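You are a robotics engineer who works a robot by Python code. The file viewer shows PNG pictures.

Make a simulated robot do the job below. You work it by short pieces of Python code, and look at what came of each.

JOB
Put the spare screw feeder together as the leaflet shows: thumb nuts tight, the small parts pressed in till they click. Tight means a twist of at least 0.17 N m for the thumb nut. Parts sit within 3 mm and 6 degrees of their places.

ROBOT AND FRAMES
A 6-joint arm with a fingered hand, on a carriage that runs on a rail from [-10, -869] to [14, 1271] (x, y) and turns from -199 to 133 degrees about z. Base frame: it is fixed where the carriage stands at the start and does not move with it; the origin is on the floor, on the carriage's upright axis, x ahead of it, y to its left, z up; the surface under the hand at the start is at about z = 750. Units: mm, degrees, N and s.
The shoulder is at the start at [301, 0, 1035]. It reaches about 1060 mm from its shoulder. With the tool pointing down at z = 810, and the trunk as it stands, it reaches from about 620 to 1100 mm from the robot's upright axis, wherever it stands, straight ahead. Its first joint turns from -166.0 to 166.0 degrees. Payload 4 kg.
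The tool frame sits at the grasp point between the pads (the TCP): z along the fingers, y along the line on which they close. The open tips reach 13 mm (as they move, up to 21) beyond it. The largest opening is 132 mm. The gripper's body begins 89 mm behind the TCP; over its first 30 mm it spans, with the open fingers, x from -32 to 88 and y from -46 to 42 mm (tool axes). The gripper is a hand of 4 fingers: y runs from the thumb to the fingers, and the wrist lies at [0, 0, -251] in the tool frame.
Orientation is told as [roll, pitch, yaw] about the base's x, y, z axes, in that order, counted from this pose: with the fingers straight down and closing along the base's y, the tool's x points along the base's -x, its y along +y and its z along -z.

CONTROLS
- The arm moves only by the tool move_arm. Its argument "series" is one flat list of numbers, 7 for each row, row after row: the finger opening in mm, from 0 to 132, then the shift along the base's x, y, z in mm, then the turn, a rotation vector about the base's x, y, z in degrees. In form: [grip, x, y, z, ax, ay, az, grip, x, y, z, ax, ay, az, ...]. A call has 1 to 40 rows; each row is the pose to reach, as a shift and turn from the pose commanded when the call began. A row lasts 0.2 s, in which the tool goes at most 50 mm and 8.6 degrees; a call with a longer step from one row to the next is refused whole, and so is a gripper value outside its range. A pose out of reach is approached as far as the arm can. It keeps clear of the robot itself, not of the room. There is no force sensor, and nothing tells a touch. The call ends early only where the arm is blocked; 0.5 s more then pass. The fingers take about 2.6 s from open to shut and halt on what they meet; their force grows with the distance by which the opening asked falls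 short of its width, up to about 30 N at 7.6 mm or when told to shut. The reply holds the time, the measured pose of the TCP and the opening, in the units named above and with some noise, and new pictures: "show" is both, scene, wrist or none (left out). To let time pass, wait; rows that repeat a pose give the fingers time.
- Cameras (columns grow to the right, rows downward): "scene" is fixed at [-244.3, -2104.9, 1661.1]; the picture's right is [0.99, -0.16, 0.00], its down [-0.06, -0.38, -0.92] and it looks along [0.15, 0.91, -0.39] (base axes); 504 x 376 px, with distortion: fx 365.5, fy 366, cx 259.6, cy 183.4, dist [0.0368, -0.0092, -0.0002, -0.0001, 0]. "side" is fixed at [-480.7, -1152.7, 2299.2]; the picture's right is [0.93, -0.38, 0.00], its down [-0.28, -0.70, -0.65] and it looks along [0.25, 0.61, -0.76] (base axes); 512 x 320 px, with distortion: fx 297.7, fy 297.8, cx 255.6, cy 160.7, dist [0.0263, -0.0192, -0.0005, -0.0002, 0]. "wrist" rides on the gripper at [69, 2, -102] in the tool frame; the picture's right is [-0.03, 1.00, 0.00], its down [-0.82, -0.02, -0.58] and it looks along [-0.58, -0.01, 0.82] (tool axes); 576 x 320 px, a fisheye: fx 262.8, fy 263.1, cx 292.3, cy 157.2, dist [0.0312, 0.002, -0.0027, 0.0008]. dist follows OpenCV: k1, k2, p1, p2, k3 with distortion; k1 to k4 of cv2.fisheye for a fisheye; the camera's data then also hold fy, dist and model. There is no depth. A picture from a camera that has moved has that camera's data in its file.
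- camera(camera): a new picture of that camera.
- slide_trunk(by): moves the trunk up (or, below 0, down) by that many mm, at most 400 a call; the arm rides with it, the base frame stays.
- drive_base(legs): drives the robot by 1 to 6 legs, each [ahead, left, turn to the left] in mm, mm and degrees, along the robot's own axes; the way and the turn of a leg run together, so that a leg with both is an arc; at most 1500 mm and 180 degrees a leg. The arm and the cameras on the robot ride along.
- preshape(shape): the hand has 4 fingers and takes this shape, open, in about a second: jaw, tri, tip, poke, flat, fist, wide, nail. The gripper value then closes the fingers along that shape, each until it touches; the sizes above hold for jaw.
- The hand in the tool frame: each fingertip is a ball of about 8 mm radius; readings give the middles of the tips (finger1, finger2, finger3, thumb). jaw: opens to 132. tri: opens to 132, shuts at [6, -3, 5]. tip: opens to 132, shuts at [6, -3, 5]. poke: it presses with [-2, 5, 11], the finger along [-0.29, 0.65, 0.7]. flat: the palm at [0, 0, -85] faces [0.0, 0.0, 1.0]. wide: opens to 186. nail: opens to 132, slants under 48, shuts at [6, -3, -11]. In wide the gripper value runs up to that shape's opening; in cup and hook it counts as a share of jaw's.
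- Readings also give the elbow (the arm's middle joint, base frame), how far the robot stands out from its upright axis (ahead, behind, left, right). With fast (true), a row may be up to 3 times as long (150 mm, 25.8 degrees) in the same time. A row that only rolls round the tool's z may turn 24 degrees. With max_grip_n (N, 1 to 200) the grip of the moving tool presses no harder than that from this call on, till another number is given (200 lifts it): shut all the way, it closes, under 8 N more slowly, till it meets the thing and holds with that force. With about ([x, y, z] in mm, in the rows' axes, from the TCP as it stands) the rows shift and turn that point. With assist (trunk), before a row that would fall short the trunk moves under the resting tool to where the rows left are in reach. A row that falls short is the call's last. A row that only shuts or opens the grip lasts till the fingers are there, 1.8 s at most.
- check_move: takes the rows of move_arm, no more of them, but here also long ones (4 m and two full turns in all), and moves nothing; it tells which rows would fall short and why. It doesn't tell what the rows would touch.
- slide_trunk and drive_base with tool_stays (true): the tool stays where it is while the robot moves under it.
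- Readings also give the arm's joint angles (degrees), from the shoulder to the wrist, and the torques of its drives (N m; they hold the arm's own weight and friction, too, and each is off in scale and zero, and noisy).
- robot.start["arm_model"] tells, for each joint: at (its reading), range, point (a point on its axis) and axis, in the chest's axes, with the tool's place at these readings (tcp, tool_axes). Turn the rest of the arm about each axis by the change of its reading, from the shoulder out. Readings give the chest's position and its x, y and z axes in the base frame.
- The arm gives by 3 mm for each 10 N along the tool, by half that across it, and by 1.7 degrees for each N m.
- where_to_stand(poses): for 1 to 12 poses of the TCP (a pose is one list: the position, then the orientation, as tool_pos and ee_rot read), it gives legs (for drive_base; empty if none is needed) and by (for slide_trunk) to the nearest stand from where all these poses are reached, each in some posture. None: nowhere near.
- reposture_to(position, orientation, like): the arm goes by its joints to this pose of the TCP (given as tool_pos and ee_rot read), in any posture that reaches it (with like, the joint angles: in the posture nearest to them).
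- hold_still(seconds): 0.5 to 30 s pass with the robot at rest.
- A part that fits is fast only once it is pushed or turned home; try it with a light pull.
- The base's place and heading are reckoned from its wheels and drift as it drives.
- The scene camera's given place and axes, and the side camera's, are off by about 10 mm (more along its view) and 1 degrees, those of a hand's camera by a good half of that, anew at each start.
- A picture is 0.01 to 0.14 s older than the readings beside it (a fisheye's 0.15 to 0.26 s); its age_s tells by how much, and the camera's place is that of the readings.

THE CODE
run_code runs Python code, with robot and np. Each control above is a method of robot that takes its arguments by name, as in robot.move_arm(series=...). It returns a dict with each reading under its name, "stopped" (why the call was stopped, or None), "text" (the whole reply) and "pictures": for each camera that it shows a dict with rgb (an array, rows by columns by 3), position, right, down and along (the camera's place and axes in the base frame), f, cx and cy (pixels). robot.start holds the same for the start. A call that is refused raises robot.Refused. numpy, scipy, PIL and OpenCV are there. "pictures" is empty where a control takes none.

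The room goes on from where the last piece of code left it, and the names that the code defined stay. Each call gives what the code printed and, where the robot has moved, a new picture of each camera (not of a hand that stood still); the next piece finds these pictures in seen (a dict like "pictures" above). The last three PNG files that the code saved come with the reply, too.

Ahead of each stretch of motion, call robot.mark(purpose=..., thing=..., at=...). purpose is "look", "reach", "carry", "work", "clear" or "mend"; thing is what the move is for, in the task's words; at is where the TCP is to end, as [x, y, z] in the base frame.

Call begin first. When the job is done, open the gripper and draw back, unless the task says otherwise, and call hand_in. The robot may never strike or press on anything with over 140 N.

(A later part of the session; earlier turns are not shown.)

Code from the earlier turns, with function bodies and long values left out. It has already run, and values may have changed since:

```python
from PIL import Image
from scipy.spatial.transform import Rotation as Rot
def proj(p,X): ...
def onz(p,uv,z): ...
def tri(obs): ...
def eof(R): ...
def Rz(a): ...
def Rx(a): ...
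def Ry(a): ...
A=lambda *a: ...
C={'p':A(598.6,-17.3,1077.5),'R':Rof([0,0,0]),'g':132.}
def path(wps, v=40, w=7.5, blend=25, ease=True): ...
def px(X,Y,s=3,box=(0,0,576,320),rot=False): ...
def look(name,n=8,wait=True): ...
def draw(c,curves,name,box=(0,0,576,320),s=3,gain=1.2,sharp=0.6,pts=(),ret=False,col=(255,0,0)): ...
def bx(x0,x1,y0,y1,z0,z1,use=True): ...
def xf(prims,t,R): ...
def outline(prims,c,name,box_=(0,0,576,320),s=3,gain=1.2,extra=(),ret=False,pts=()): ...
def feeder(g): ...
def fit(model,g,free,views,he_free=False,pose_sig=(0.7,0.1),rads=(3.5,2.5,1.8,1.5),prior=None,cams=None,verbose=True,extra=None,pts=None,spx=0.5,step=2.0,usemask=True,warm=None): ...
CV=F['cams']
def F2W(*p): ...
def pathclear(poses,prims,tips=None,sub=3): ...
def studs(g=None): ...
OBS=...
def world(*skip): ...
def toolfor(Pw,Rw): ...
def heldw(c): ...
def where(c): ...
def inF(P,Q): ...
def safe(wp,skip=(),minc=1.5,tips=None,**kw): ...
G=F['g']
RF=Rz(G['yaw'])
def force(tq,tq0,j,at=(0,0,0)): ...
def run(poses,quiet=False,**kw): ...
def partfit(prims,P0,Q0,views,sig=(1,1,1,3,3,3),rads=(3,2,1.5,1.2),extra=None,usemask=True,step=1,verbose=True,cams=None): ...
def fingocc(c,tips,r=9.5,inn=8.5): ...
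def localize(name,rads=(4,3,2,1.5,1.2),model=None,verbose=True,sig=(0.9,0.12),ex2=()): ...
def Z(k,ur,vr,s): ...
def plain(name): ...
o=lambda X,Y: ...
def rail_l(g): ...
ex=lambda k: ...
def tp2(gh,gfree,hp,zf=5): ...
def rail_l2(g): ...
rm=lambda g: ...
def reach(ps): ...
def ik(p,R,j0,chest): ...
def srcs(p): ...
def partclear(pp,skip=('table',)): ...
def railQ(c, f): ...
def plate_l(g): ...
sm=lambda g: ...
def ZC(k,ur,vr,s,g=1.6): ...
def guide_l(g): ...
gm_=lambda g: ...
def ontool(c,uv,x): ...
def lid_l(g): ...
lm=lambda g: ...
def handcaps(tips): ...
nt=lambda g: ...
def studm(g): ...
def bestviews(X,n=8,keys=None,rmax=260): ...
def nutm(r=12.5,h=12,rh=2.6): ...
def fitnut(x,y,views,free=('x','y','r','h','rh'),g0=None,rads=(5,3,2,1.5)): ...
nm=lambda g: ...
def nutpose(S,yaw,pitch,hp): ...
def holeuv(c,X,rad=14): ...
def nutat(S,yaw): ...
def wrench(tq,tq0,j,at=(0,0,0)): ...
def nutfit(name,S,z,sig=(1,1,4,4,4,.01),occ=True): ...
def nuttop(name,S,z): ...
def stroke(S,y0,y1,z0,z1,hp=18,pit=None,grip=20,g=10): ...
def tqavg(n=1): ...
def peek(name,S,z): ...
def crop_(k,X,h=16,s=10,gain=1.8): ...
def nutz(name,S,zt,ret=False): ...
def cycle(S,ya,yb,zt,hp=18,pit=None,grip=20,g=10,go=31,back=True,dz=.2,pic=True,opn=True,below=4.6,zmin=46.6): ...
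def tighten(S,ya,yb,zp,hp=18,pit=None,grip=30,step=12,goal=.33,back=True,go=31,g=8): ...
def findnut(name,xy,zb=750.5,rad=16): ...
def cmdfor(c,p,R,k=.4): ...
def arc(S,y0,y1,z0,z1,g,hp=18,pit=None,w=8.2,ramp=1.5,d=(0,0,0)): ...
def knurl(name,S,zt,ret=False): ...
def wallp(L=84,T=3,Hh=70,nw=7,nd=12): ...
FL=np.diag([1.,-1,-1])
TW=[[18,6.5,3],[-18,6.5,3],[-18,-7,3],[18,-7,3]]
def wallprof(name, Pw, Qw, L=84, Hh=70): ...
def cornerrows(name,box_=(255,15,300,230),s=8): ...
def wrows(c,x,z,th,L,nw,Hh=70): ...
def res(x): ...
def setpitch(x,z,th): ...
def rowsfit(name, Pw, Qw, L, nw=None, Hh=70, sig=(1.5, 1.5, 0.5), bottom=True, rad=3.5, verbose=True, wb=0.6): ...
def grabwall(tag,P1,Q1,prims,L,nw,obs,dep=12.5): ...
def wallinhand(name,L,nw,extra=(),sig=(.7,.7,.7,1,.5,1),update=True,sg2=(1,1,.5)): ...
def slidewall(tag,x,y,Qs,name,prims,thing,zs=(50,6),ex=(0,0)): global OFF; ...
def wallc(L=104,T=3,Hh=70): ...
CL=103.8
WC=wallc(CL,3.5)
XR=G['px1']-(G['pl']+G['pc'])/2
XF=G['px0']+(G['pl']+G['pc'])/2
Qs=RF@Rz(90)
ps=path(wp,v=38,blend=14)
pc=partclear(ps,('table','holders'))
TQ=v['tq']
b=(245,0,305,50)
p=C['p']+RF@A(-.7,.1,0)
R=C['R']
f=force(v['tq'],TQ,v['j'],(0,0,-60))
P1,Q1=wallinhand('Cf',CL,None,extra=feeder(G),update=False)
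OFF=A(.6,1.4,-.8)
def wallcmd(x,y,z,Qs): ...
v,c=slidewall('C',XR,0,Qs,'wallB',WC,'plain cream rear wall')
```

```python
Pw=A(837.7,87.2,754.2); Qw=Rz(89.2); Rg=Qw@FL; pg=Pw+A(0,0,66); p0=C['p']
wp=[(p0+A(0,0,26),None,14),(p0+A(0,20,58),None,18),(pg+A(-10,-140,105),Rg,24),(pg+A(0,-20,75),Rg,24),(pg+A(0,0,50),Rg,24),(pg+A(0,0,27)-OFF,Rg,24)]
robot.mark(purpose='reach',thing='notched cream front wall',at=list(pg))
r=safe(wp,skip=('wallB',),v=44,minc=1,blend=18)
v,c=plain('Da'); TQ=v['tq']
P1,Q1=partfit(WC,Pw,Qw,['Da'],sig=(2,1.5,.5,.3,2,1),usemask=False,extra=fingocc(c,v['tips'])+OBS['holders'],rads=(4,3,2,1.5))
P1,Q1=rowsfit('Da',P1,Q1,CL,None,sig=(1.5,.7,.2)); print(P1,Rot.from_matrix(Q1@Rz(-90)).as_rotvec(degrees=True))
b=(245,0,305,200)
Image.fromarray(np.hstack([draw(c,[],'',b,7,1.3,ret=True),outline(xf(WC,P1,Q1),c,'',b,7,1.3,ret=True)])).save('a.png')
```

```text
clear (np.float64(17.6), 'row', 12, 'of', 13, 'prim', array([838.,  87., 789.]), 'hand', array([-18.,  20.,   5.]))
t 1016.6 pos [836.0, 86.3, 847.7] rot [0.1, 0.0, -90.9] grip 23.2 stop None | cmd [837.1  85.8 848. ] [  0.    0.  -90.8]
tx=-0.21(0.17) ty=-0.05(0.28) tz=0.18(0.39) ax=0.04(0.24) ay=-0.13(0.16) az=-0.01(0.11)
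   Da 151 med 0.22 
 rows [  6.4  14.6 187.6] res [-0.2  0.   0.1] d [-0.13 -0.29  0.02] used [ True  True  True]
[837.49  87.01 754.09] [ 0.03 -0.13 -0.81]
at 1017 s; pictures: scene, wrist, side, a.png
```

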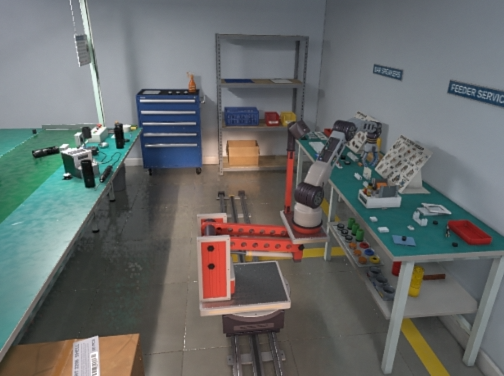

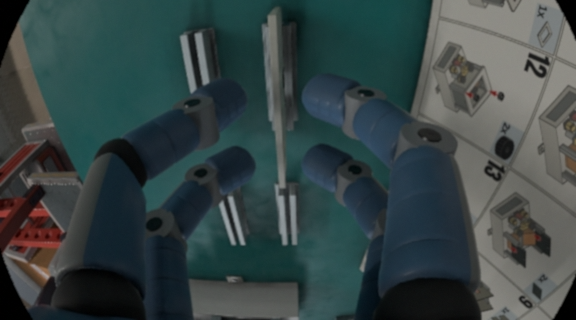

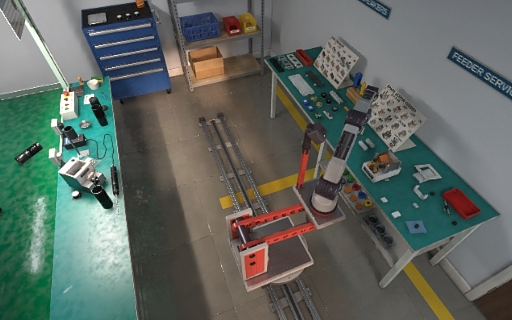

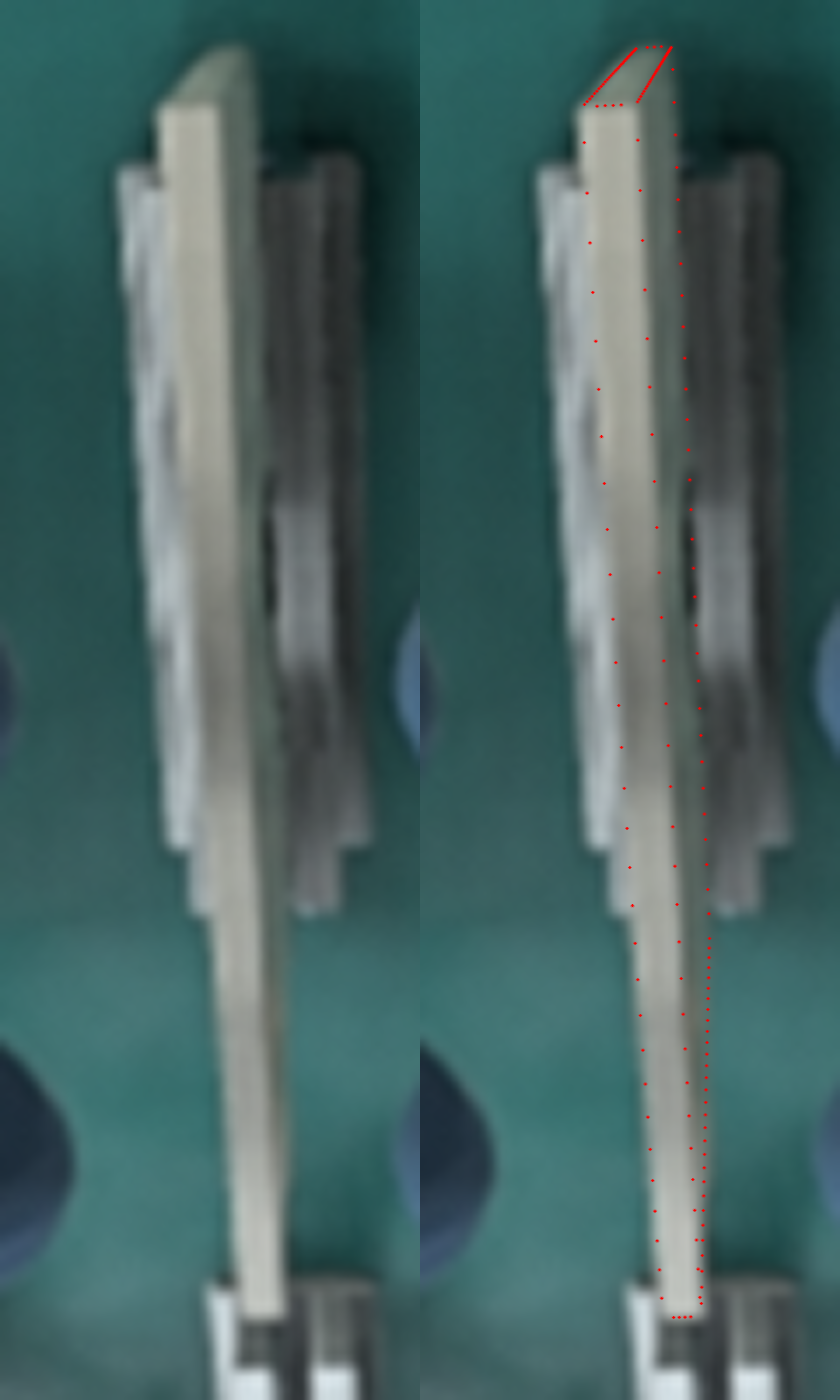

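```python
v,c=grabwall('D',P1,Q1,WC,CL,None,'cD',dep=9.3)
assert v['tips'][0][1]-v['tips'][3][1]>11.5
OFF=A(.2,1.6,-.8)
pw,Rw=wallcmd(XF,0,76,Qs); p0=C['p']; Ra=C['R']
wp=[(p0+A(0,0,32),None,None),(p0+A(-6,-14,90),None,None),(A(760,-120,978),Rw,None),(pw+A(0,30,36),Rw,None),(pw+A(0,0,24),Rw,None),(pw,Rw,None)]
robot.mark(purpose='carry',thing='notched cream front wall',at=list(pw-A(0,0,76)))
ps=path(wp,v=38,blend=14); pc=partclear(ps,('table','holders')); print(pc,pathclear(ps,world(),TW)); assert min(pc)>=3
r=run(ps)
v=look('Dd'); TQ=v['tq']; c=localize('Dd')
P1,Q1=wallinhand('Dd',CL,None); print(inF(P1,Q1))
b=(235,0,315,240)
Image.fromarray(np.hstack([draw(c,[],'',b,6,1.2,ret=True),outline(xf(WC,P1,Q1)+feeder(G)+studs(),c,'',b,6,1.2,ret=True)])).save('b.png')
```

```text
tx=-0.04(0.16) ty=-0.05(0.21) tz=0.07(0.44) ax=0.02(0.17) ay=0.18(0.14) az=0.05(0.10)
   Db 162 med 0.17 
 rows [  9.7  23.6 222.4] res [ 0.2 -0.  -0. ] d [-0.13  0.56 -0.03] used [ True  True  True]
pinch in wall [-0.56  0.39 59.79] [-0.12  0.05 -0.15]
[[17.8, 6.7, 1.6], [-17.8, 7.8, 2.9], [-17.9, -6.7, 3.3], [18.2, -8.4, 2.9]] [-0.09  0.02 -0.38]
 rows [ 10.4  24.3 223.5] res [ 0.  0. -0.] d [-0.19  0.49  0.09] used [ True  True  True]
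 in hand [ 0.34  0.7  64.21] [-0.62 -0.04 -0.57]
[105, 114, 135, 153, 168, 173, 141, 111, 85, 57, 38, 40, 42, 23, 2, 2] (np.float64(40.5), 'row', 0, 'of', 16, 'prim', array([843.,  87., 763.]), 'hand', array([18.,  6.,  3.]))
Traceback (most recent call last):
  File "code260", line 7, in <module>
    ps=path(wp,v=38,blend=14); pc=partclear(ps,('table','holders')); print(pc,pathclear(ps,world(),TW)); assert min(pc)>=3
                                                                                                                ^^^^^^^^^^
AssertionError
at 1021 s; pictures: scene, wrist, side
```

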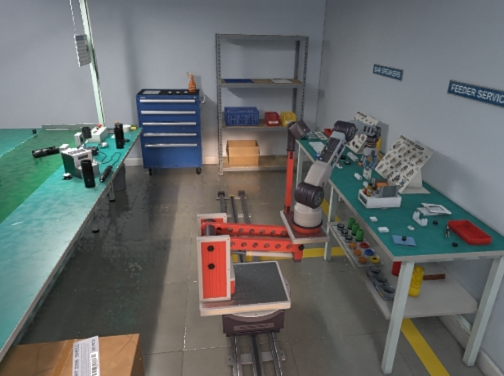

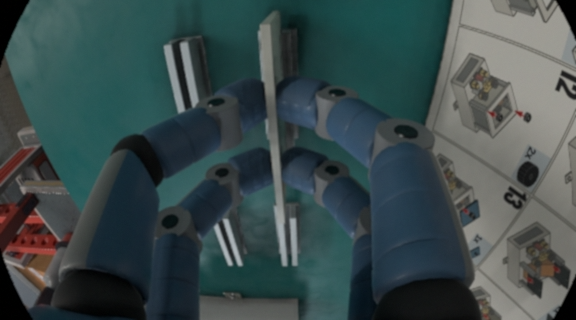

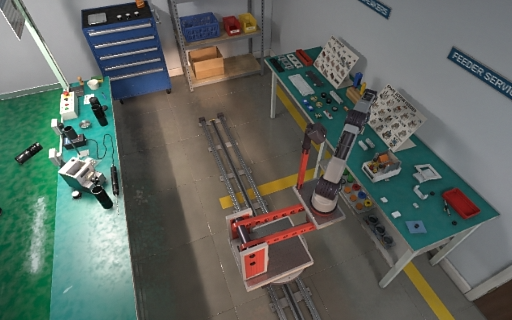

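```python
print(partclear([(p+OFF,R,g) for p,R,g in ps],('table','holders'))[-4:])
r=run(ps)
v=look('Dd'); TQ=v['tq']; c=localize('Dd')
P1,Q1=wallinhand('Dd',CL,None); print(inF(P1,Q1))
b=(235,0,315,240)
Image.fromarray(np.hstack([draw(c,[],'',b,6,1.2,ret=True),outline(xf(WC,P1,Q1)+feeder(G)+studs(),c,'',b,6,1.2,ret=True)])).save('b.png')
```

```text
[41, 24, 4, 4]
t 1024.1 pos [718.3, -297.8, 950.5] rot [-0.4, -0.1, -91.4] grip 8.3 stop None | cmd [ 717.3 -299.2  951.1] [ -0.6   0.  -91.2]
Dd tool-cmd [ 0.2   0.86 -0.41] [-0.21 -0.24 -0.15] tool-mean [-0.42 -0.22  0.28] [-0.02 -0.   -0.01]
 rows [ 10.4  24.4 223.3] res [ 0. -0.  0.] d [-0.03 -0.08 -0.03] used [ True  True  True]
 in hand [ 0.34  1.23 64.28] [-1.1  -0.   -0.62]
(array([73.96, -0.98, 76.31]), array([-0.72,  0.18, 90.1 ]))
at 1025 s; pictures: scene, wrist, side, b.png
```

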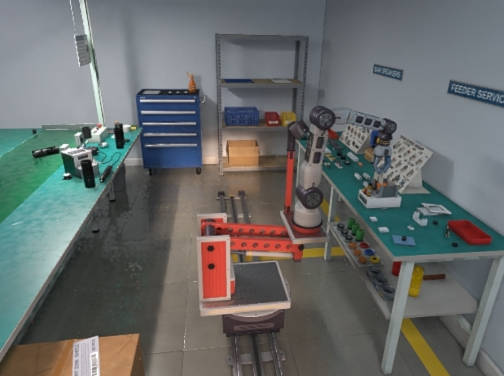

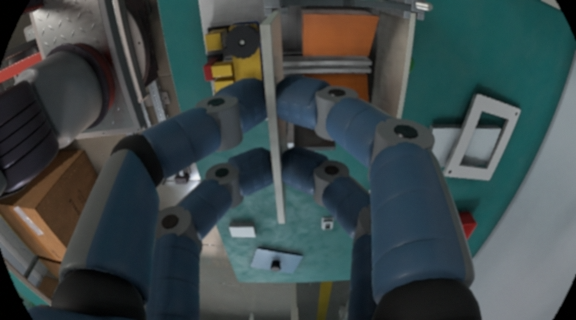

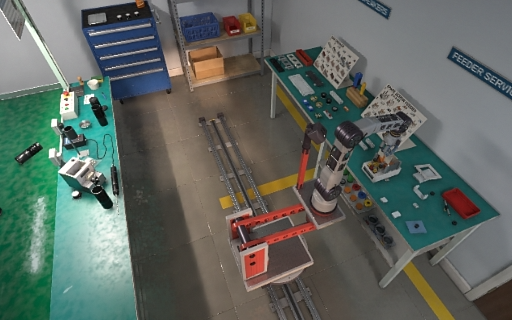

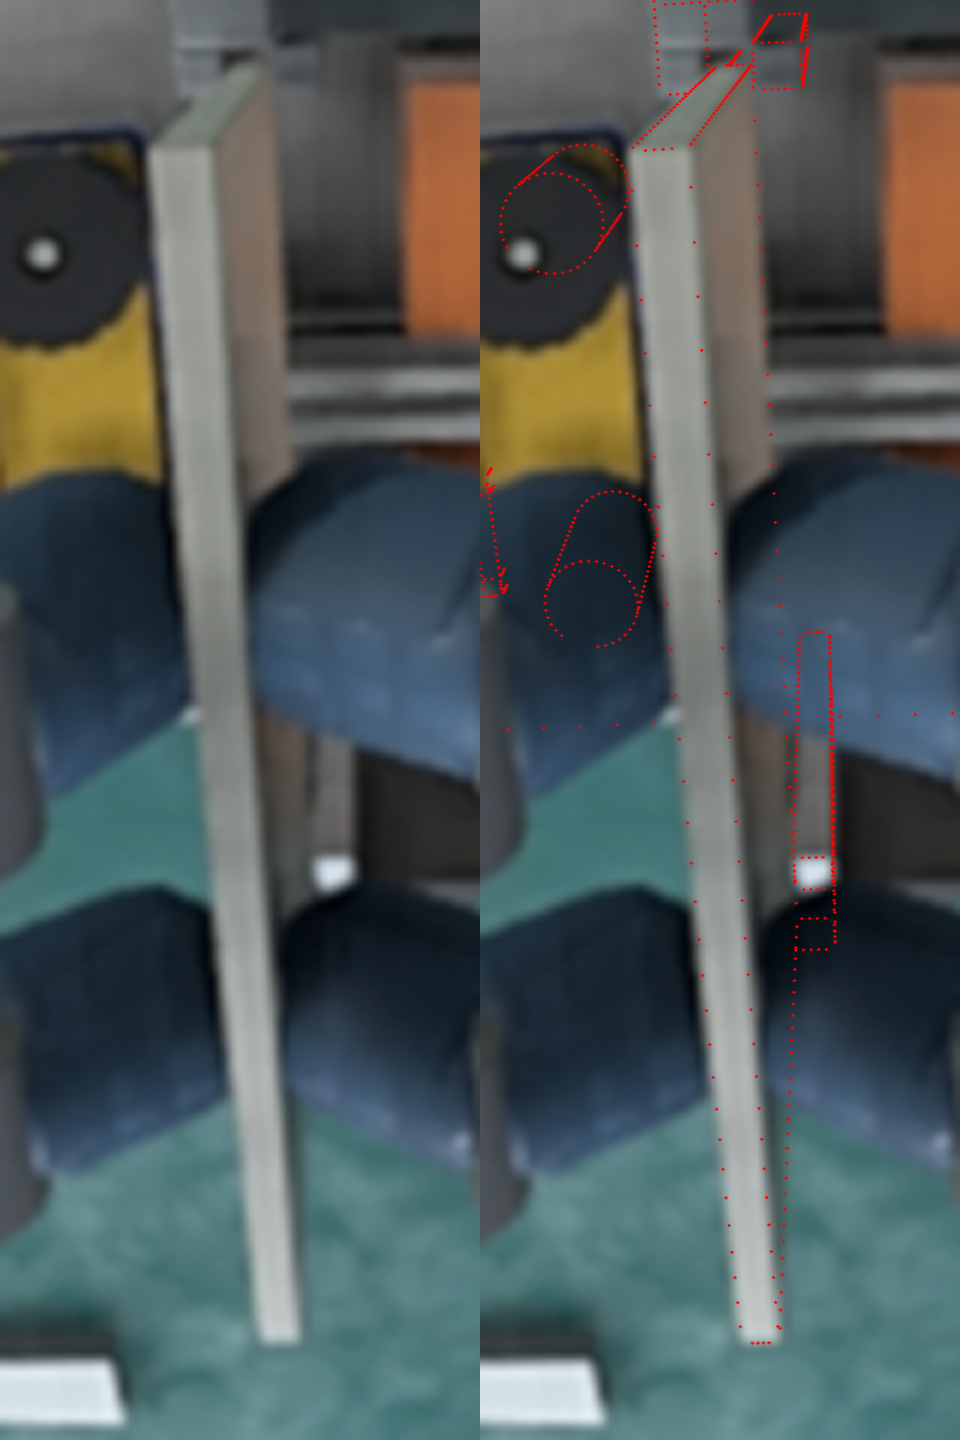

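```python
OFF=A(.4,1.35,-.7)
p,R=cmdfor(c,*toolfor(F2W(XF,0,66),Qs),k=.3); print(p-C['p'],eof(R))
r=run([(p+A(0,0,z),R,0) for z in(8,5,2.5,0)],quiet=True)
v=look('De'); c=localize('De'); f=force(v['tq'],TQ,v['j'],(0,0,-60)); print(inF(*where(c)),f)
P1,Q1=wallinhand('De',CL,None,extra=feeder(G),update=False); print(inF(P1,Q1))
b=(245,0,305,50)
Image.fromarray(np.hstack([draw(c,[],'',b,14,1.4,ret=True),outline(heldw(c)+feeder(G),c,'',b,14,1.4,ret=True)])).save('b.png')
```

```text
[ -0.13   0.44 -10.11] [ -1.34   0.21 -91.29]
De tool-cmd [-0.4   1.23 -1.02] [-0.3  -0.27 -0.05] tool-mean [-0.86 -0.14  0.1 ] [-0.04  0.01  0.02]
(array([72.45, -0.08, 65.6 ]), array([-0.04,  0.09, 90.11])) [ 0.43 -0.05 -0.66]
 rows [ 11.4  24.5 223.4] res [-0.3  0.   0. ] d [-0.21 -0.32  0.34] used [ True  True  True]
 in hand [-0.2   1.74 64.6 ] [-1.53 -0.35 -0.63]
(array([72.94, -0.62, 65.27]), array([-0.46,  0.43, 90.12]))
at 1026 s; pictures: scene, wrist, side, b.png
```

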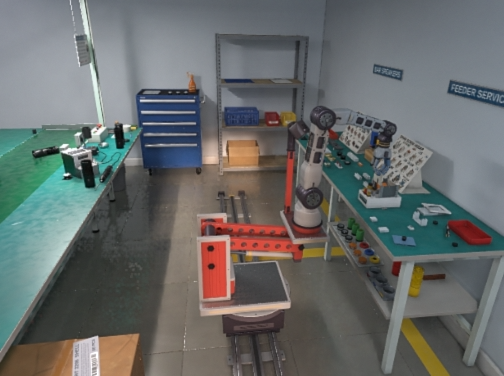

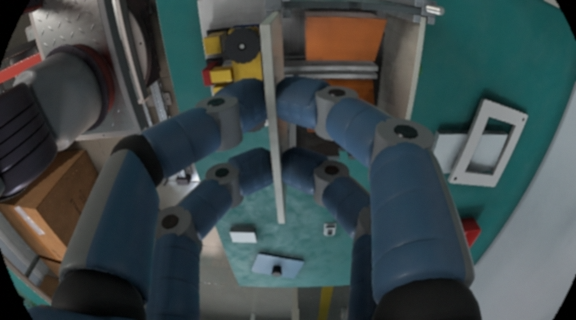

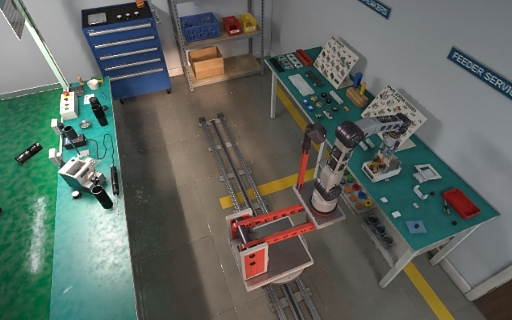

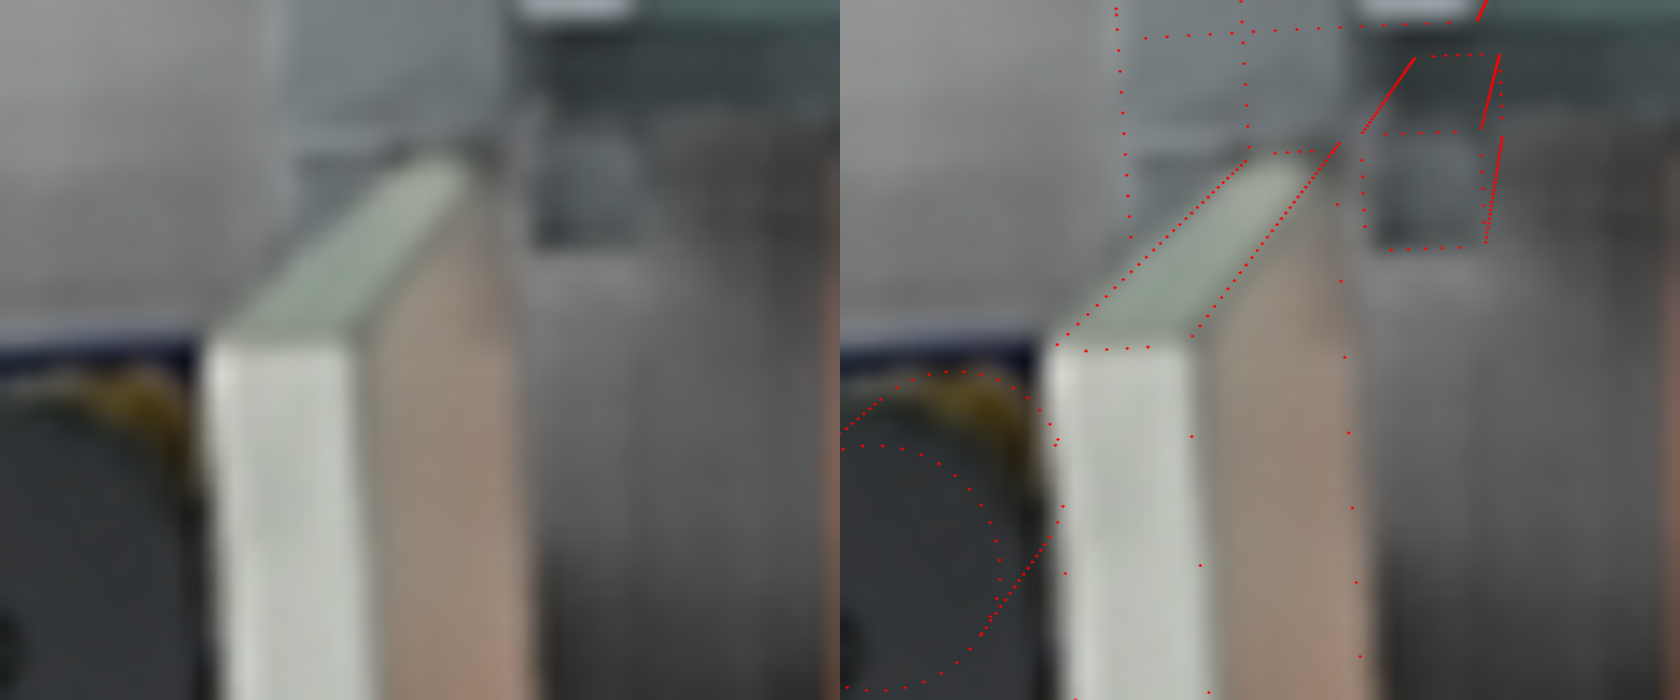

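```python
OFF=A(.1,1.3,-.8)
r=safe([(*wallcmd(XF,0,z,Qs),0) for z in(50,23)],skip=('table',),tips=TW,v=9,quiet=True)
f=force(r['joint torques'],TQ,r['joint angles'],(0,0,-40)); print(f); assert np.linalg.norm(f)<4
v,c=slidewall('D',XF,0,Qs,'wallF',WC,'notched cream front wall',zs=(5,))
draw(c,[],'a.png',s=3)
```

```text
clear (np.float64(23.7), 'row', 6, 'of', 7, 'prim', array([ 722., -348.,  845.]), 'hand', array([-18.,   6.,   3.]))
 part clear by row [0, 0, 0, 0, 0, 0, 0]
[-0.56 -0.81  0.59]
clear (np.float64(10.2), 'row', 3, 'of', 4, 'prim', array([ 690., -325.,  856.]), 'hand', array([-18., -10.,   1.]))
 part clear by row [0, 0, 0, -3]
Dg tool-cmd [-0.52  1.    1.12] [-0.08  0.05 -0.25] tool-mean [-0.64 -0.17  2.15] [ 0.02  0.   -0.14]
(array([72.48, -0.4 ,  6.92]), array([ 0.05,  0.08, 89.95])) [ 0.16  0.28 -0.28]
Dh tool-cmd [-0.33  1.11  2.18] [-0.   -0.1  -0.22] tool-mean [-0.58 -0.01  0.26] [ 0.01  0.04 -0.09]
(array([72.84, -0.19, -0.24]), array([-0.1 ,  0.  , 89.98])) [-0.1  -0.41  6.52]
Di tool-cmd [-0.41  1.19 -0.28] [-0.06 -0.02 -0.25] tool-mean [-0.59 -0.32  0.93] [ 0.01  0.03 -0.13]
at 1031 s; pictures: scene, wrist, side, b.png, a.png
```

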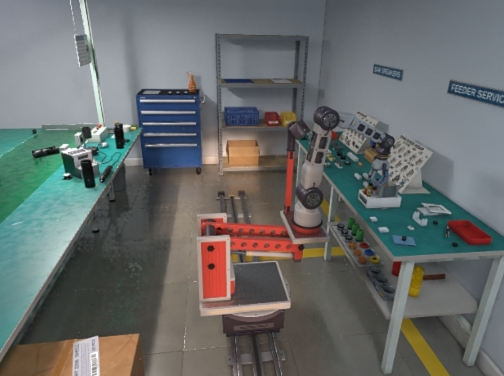

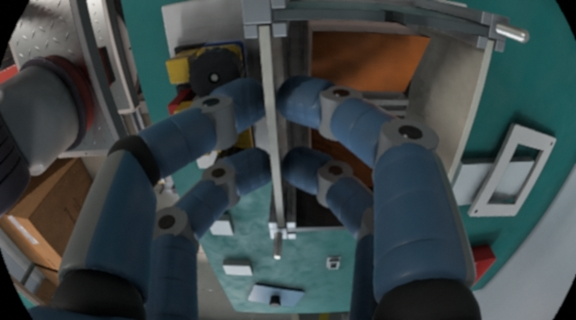

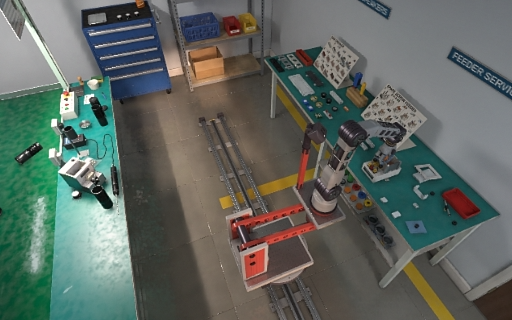

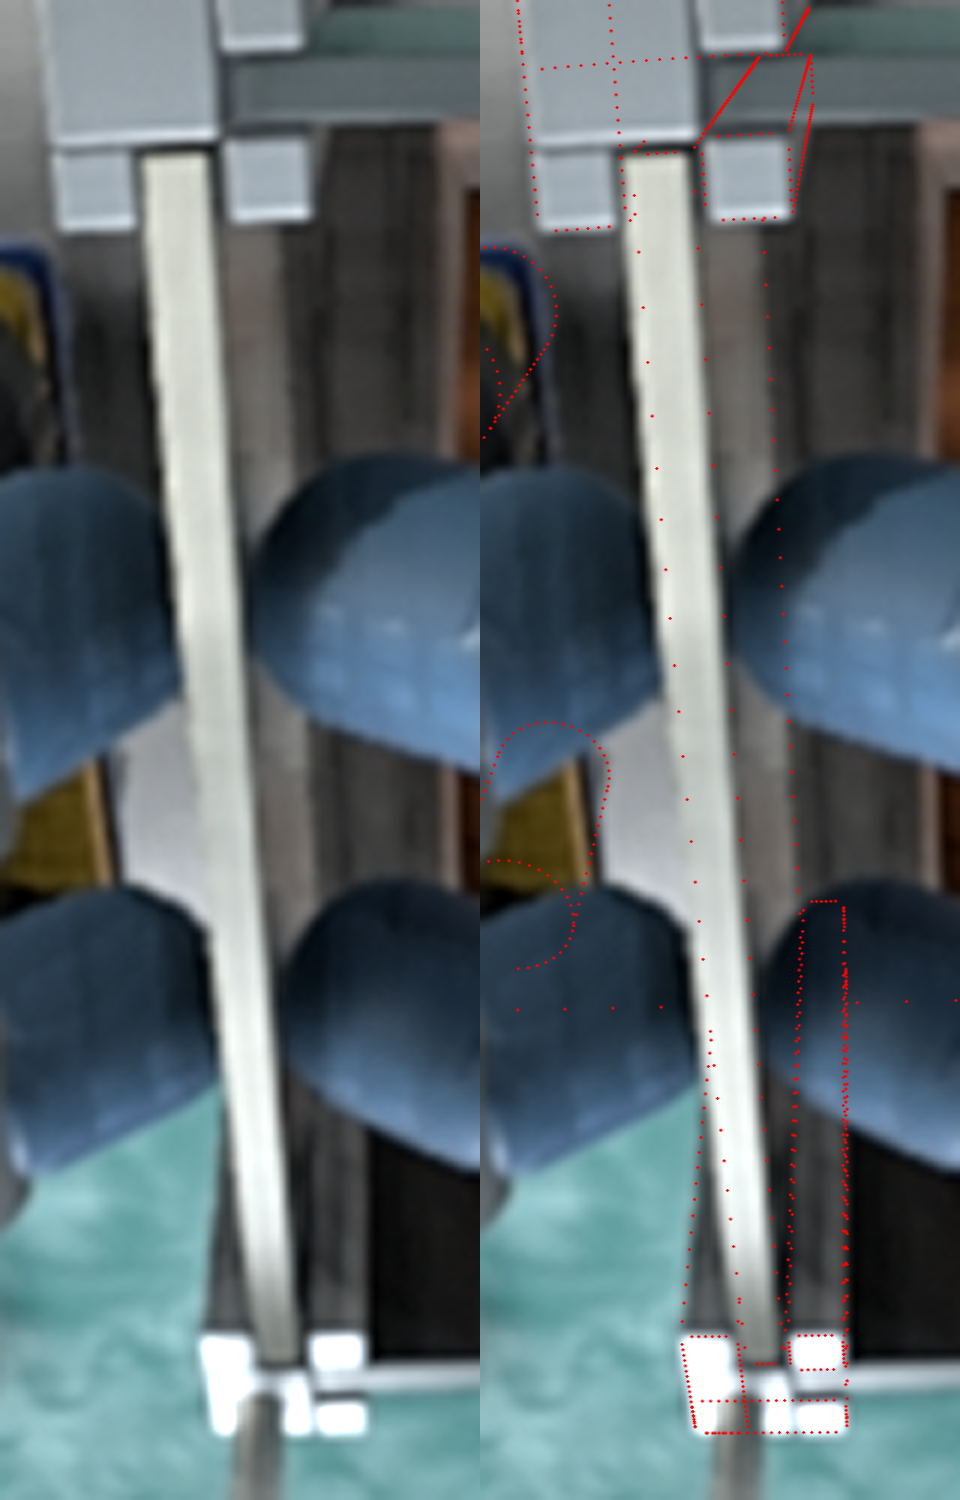

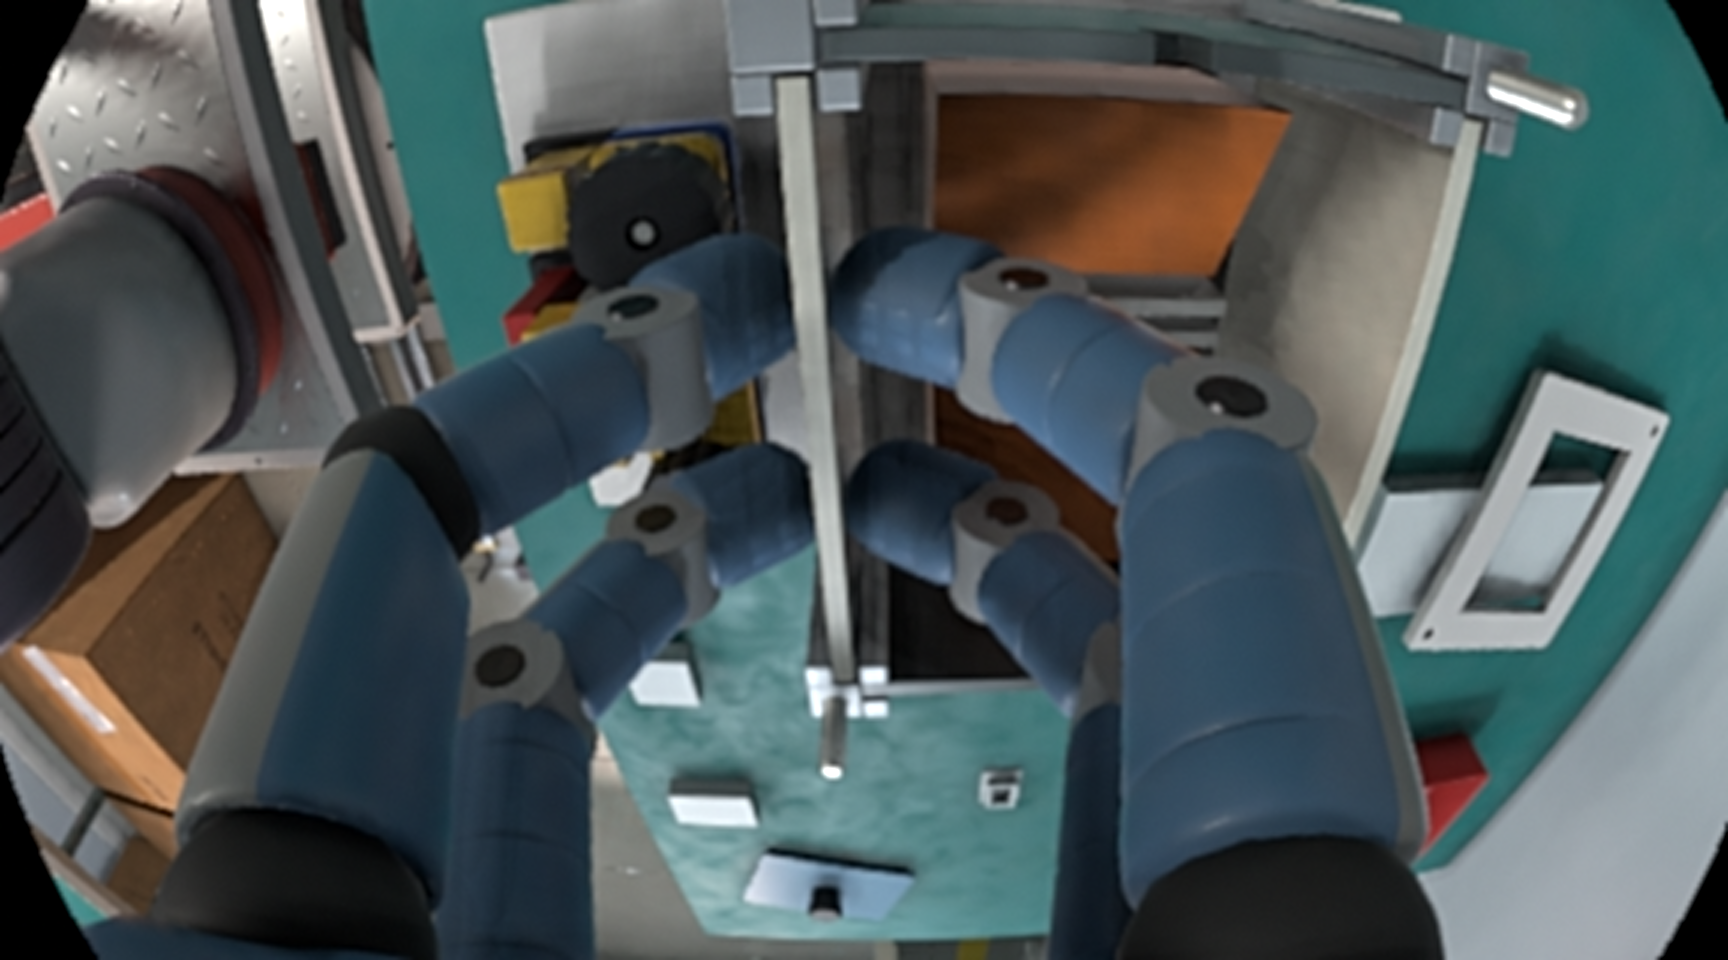

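```python
Xb=A(915,-695,775); bv=bestviews(Xb,30,rmax=285); print(bv)
ks=['Ga','Gb','Na','Nb','Oa','Ob','Sa','Sc']
ims=[crop_(k,Xb,h=80,s=3,gain=1.4) for k in ks]
Image.fromarray(np.vstack([np.hstack(ims[:4]),np.hstack(ims[4:])])).save('a.png')
ims=[Z(k,(345,440),(100,195),6) for k in('L2','L3','L4')]
Image.fromarray(np.hstack(ims)).save('b.png')
```

```text
[(117, 'Nc'), (118, 'Nb'), (134, 'Na'), (161, 'Gb'), (161, 'Gc'), (166, 'Se'), (183, 'Ga'), (189, 'Sa'), (270, 'Ob'), (270, 'Oc'), (281, 'Oa'), (460, 'Qh'), (461, 'Qi'), (464, 'Qg'), (494, 'Qe'), (496, 'Qd'), (511, 'Ci'), (512, 'Ch'), (513, 'Cg'), (516, 'Of'), (518, 'Oe'), (522, 'Od'), (532, 'Yk'), (533, 'Wm'), (533, 'Y2f'), (534, 'A2'), (534, 'Y2g0'), (534, 'Yj'), (535, 'Di'), (535, 'Wl')]
at 1031 s; pictures: a.png, b.png
```

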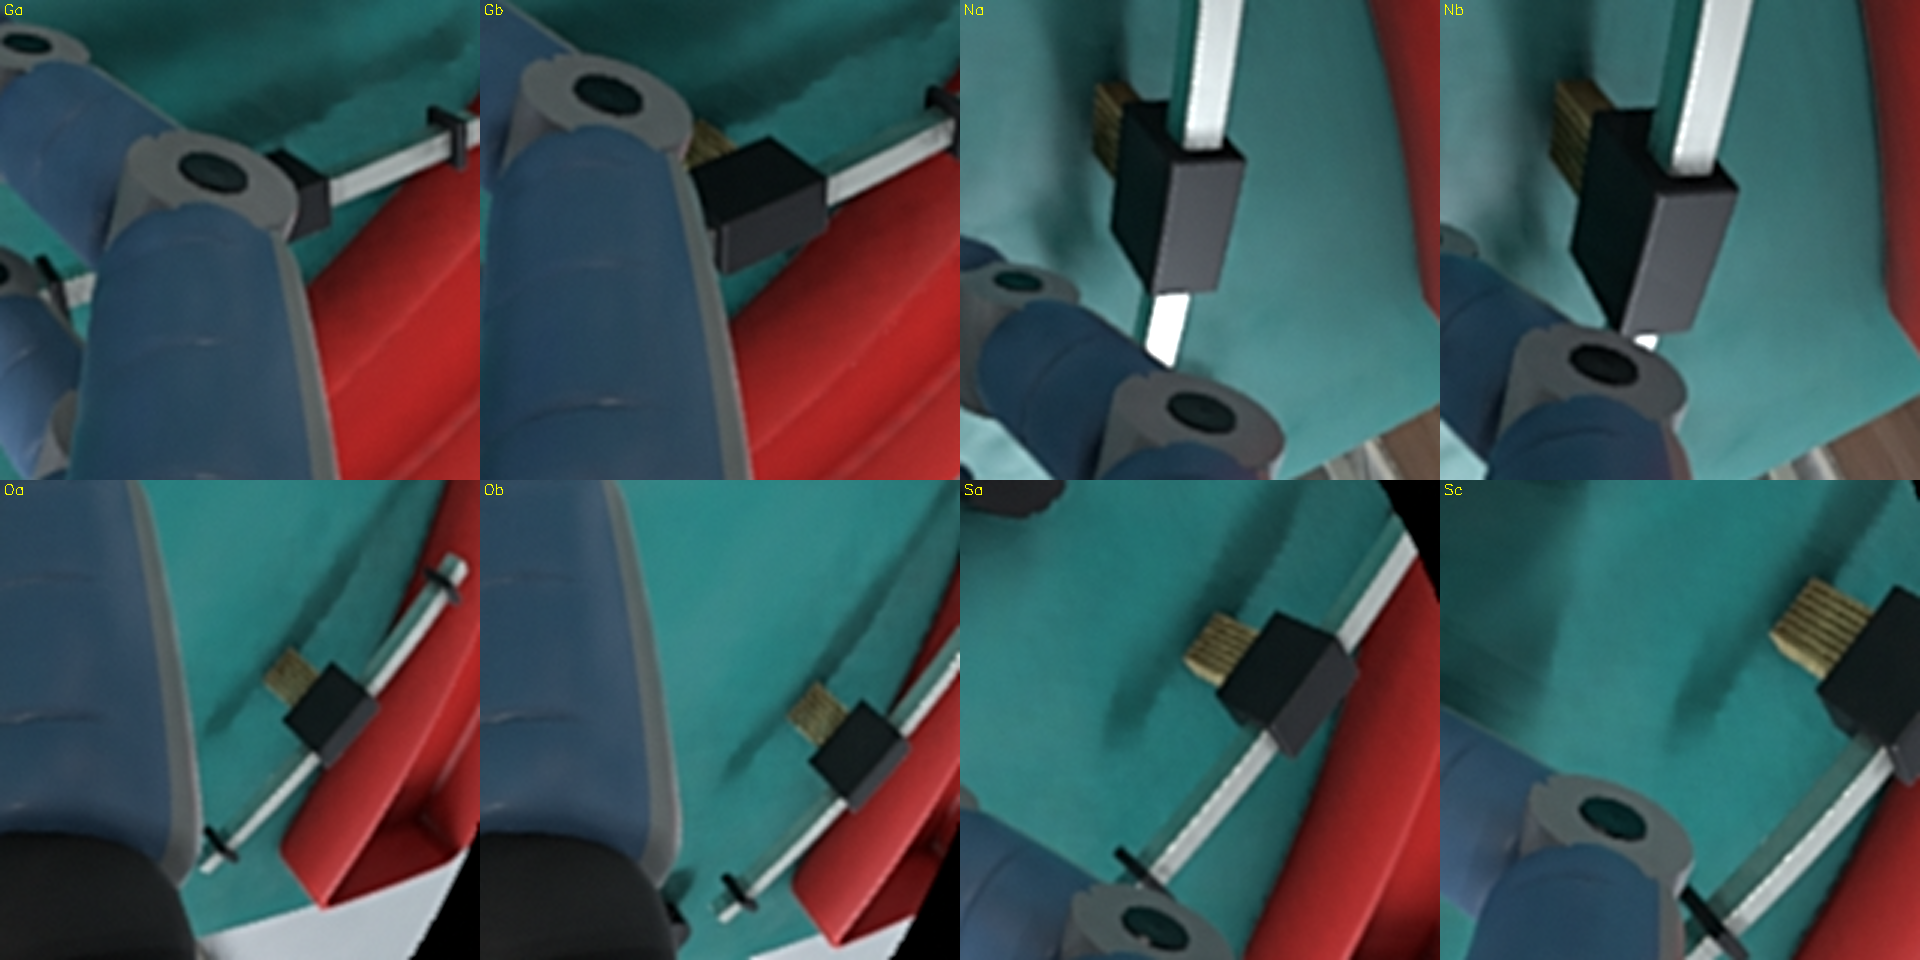

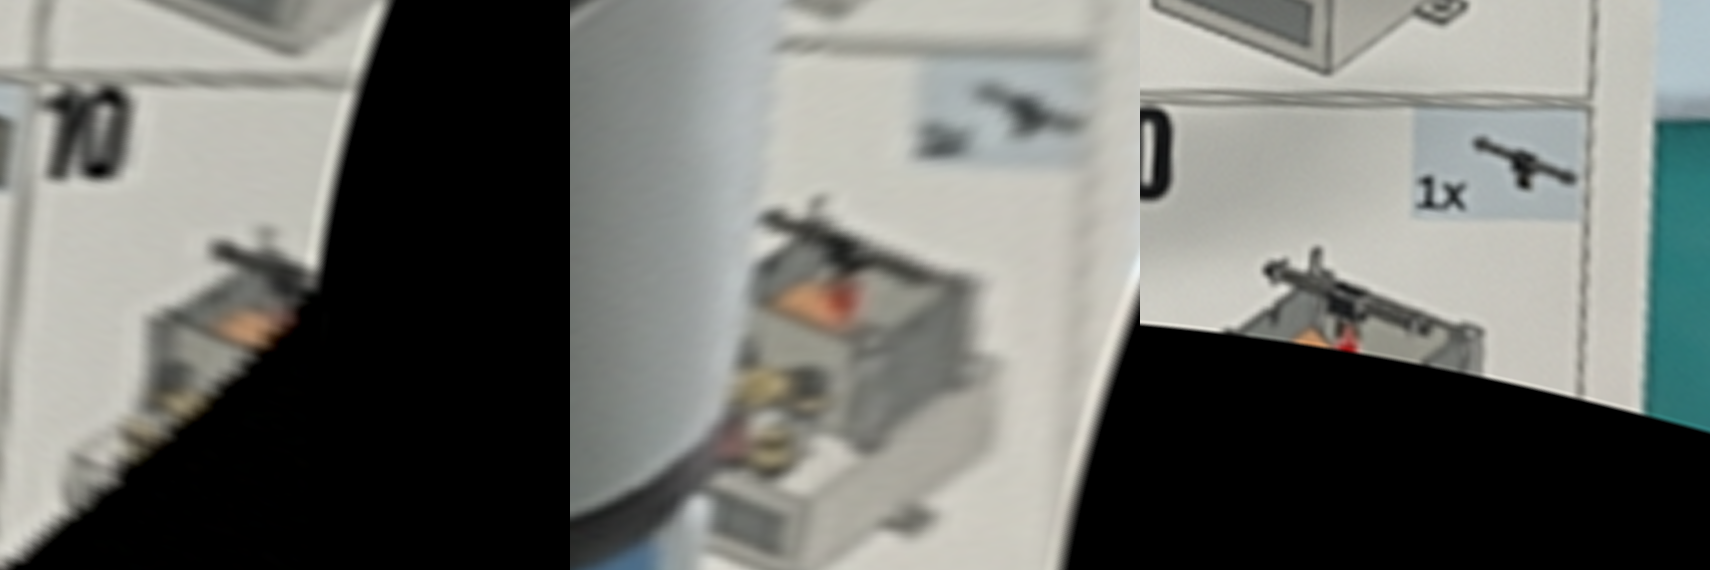

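```python
def cpx(k,X,Y,i,h=80,s=3):
    cc=CV[k]; u,w=np.round(proj(cc,Xb)).astype(int); u=int(np.clip(u,h,576-h)); w=int(np.clip(w,h,320-h))
    return px(X-480*(i%4),Y-480*(i//4),s,(u-h,w-h,0,0))
# top face corners: end towards +x+y (near side to robot / far side), other end
obs={'A':[('Na',1182,164,2),('Nb',1657,195,3),('Oa',372,697,4),('Sa',1340,640,6),('Gb',822,178,1)],
     'B':[('Na',1246,159,2),('Nb',1739,188,3),('Oa',379,707,4),('Sa',1358,670,6),('Gb',829,228,1)],
     'C':[('Na',1155,294,2),('Nb',1620,338,3),('Oa',320,757,4),('Sa',1276,730,6),('Gb',720,225,1)]}
for n_,o in obs.items(): print(n_,tri([(CV[k],cpx(k,X,Y,i)) for k,X,Y,i in o]))
print('bristle',tri([(CV[k],cpx(k,X,Y,i)) for k,X,Y,i in(('Na',1095,86,2),('Nb',1556,82,3),('Oa',290,648,4),('Sa',1218,612,6),('Sc',1812,577,7))]))
for k,X,Y,i in(('Oa',460,562,4),('Oa',207,868,4),('Oa',442,583,4),('Oa',220,843,4)): print(onz(CV[k],cpx(k,X,Y,i),786))
```

```text
A (array([ 912.4 , -674.38,  786.43]), [array([-2.9, -0.8]), array([2.7, 1.7]), array([-0.9, -0.9]), array([-1. ,  0.3]), array([2.3, 2.2])])
B (array([ 921.4 , -678.99,  786.68]), [array([-1.8, -1.3]), array([0.5, 1.5]), array([ 0.4, -0.6]), array([-0.2,  0.6]), array([-0.1,  0.9])])
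C (array([ 901.13, -694.05,  786.19]), [array([-1.2, -0.1]), array([1.5, 1.3]), array([-0.8, -0.9]), array([-1.3, -0.3]), array([2.3, 2.2])])
bristle (array([ 911.69, -679.4 ,  751.37]), [array([-0.7, -0.9]), array([1.2, 1.4]), array([-0.1, -0.4]), array([-0.8,  0.7]), array([ 1.1, -0.5])])
[ 933.21 -633.56  786.  ]
[ 878.2  -734.22  786.  ]
[ 927.13 -639.91  786.  ]
[ 877.24 -723.64  786.  ]
at 1031 s; pictures: none, as the robot has not moved
```

```python
def brushl(g):
    s=g['s']/2; zs=g['zs']
    P=[bx(-g['bl']/2,g['bl']/2,-g['bw']/2,g['bw']/2,g['z1'],g['z2']),bx(-g['rl']/2,g['rl']/2,-g['rw']/2,g['rw']/2,0,g['z1'])]
    for q in(-1,1):
        P+=[bx(q*g['bl']/2,q*g['L']/2,-s,s,zs-s,zs+s),bx(q*g['cx']-g['ct']/2,q*g['cx']+g['ct']/2,-g['cw']/2,g['cw']/2,zs-g['cw']/2,zs+g['cw']/2)]
    return P
def brushm(g): return xf(brushl(g),A(g['x'],g['y'],g['z']),Rz(g['a'])@Rx(g['ro'])@Ry(g['pi']))
gb=dict(x=911.2,y=-686.6,z=750.5,a=60.3,ro=0,pi=0,bl=22.5,bw=10,z1=15,z2=36,rl=14,rw=6,s=6,zs=31,L=116,cx=50,ct=2,cw=12)
vs=['Ga','Gb','Na','Nb','Oa','Ob','Sa','Sc']
f=fit(brushm,gb,['x','y','a','bl','bw','z1','z2','rl','rw','s','zs'],vs,rads=(5,4,3,2),pose_sig=(1.2,.15),step=1.5,verbose=False); gb=f['g']; CB=f['cams']; print({k:round(float(x),1) for k,x in gb.items()})
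def ocrop(prims,cc,X,h=80,s=3,gain=1.4):
    u,w=np.round(proj(cc,A(X))).astype(int); u=int(np.clip(u,h,576-h)); w=int(np.clip(w,h,320-h)); return outline(prims,cc,'',(u-h,w-h,u+h,w+h),s,gain,ret=True)
ims=[ocrop(brushm(gb),CB[k],Xb) for k in vs]
Image.fromarray(np.vstack([np.hstack(ims[:4]),np.hstack(ims[4:])])).save('a.png')
```

```text
{'x': 910.1, 'y': -686.6, 'z': 750.5, 'a': 59.5, 'ro': 0.0, 'pi': 0.0, 'bl': 23.1, 'bw': 11.3, 'z1': 17.7, 'z2': 35.8, 'rl': 13.4, 'rw': 5.5, 's': 5.9, 'zs': 30.0, 'L': 116.0, 'cx': 50.0, 'ct': 2.0, 'cw': 12.0}
at 1031 s; pictures: a.png
```

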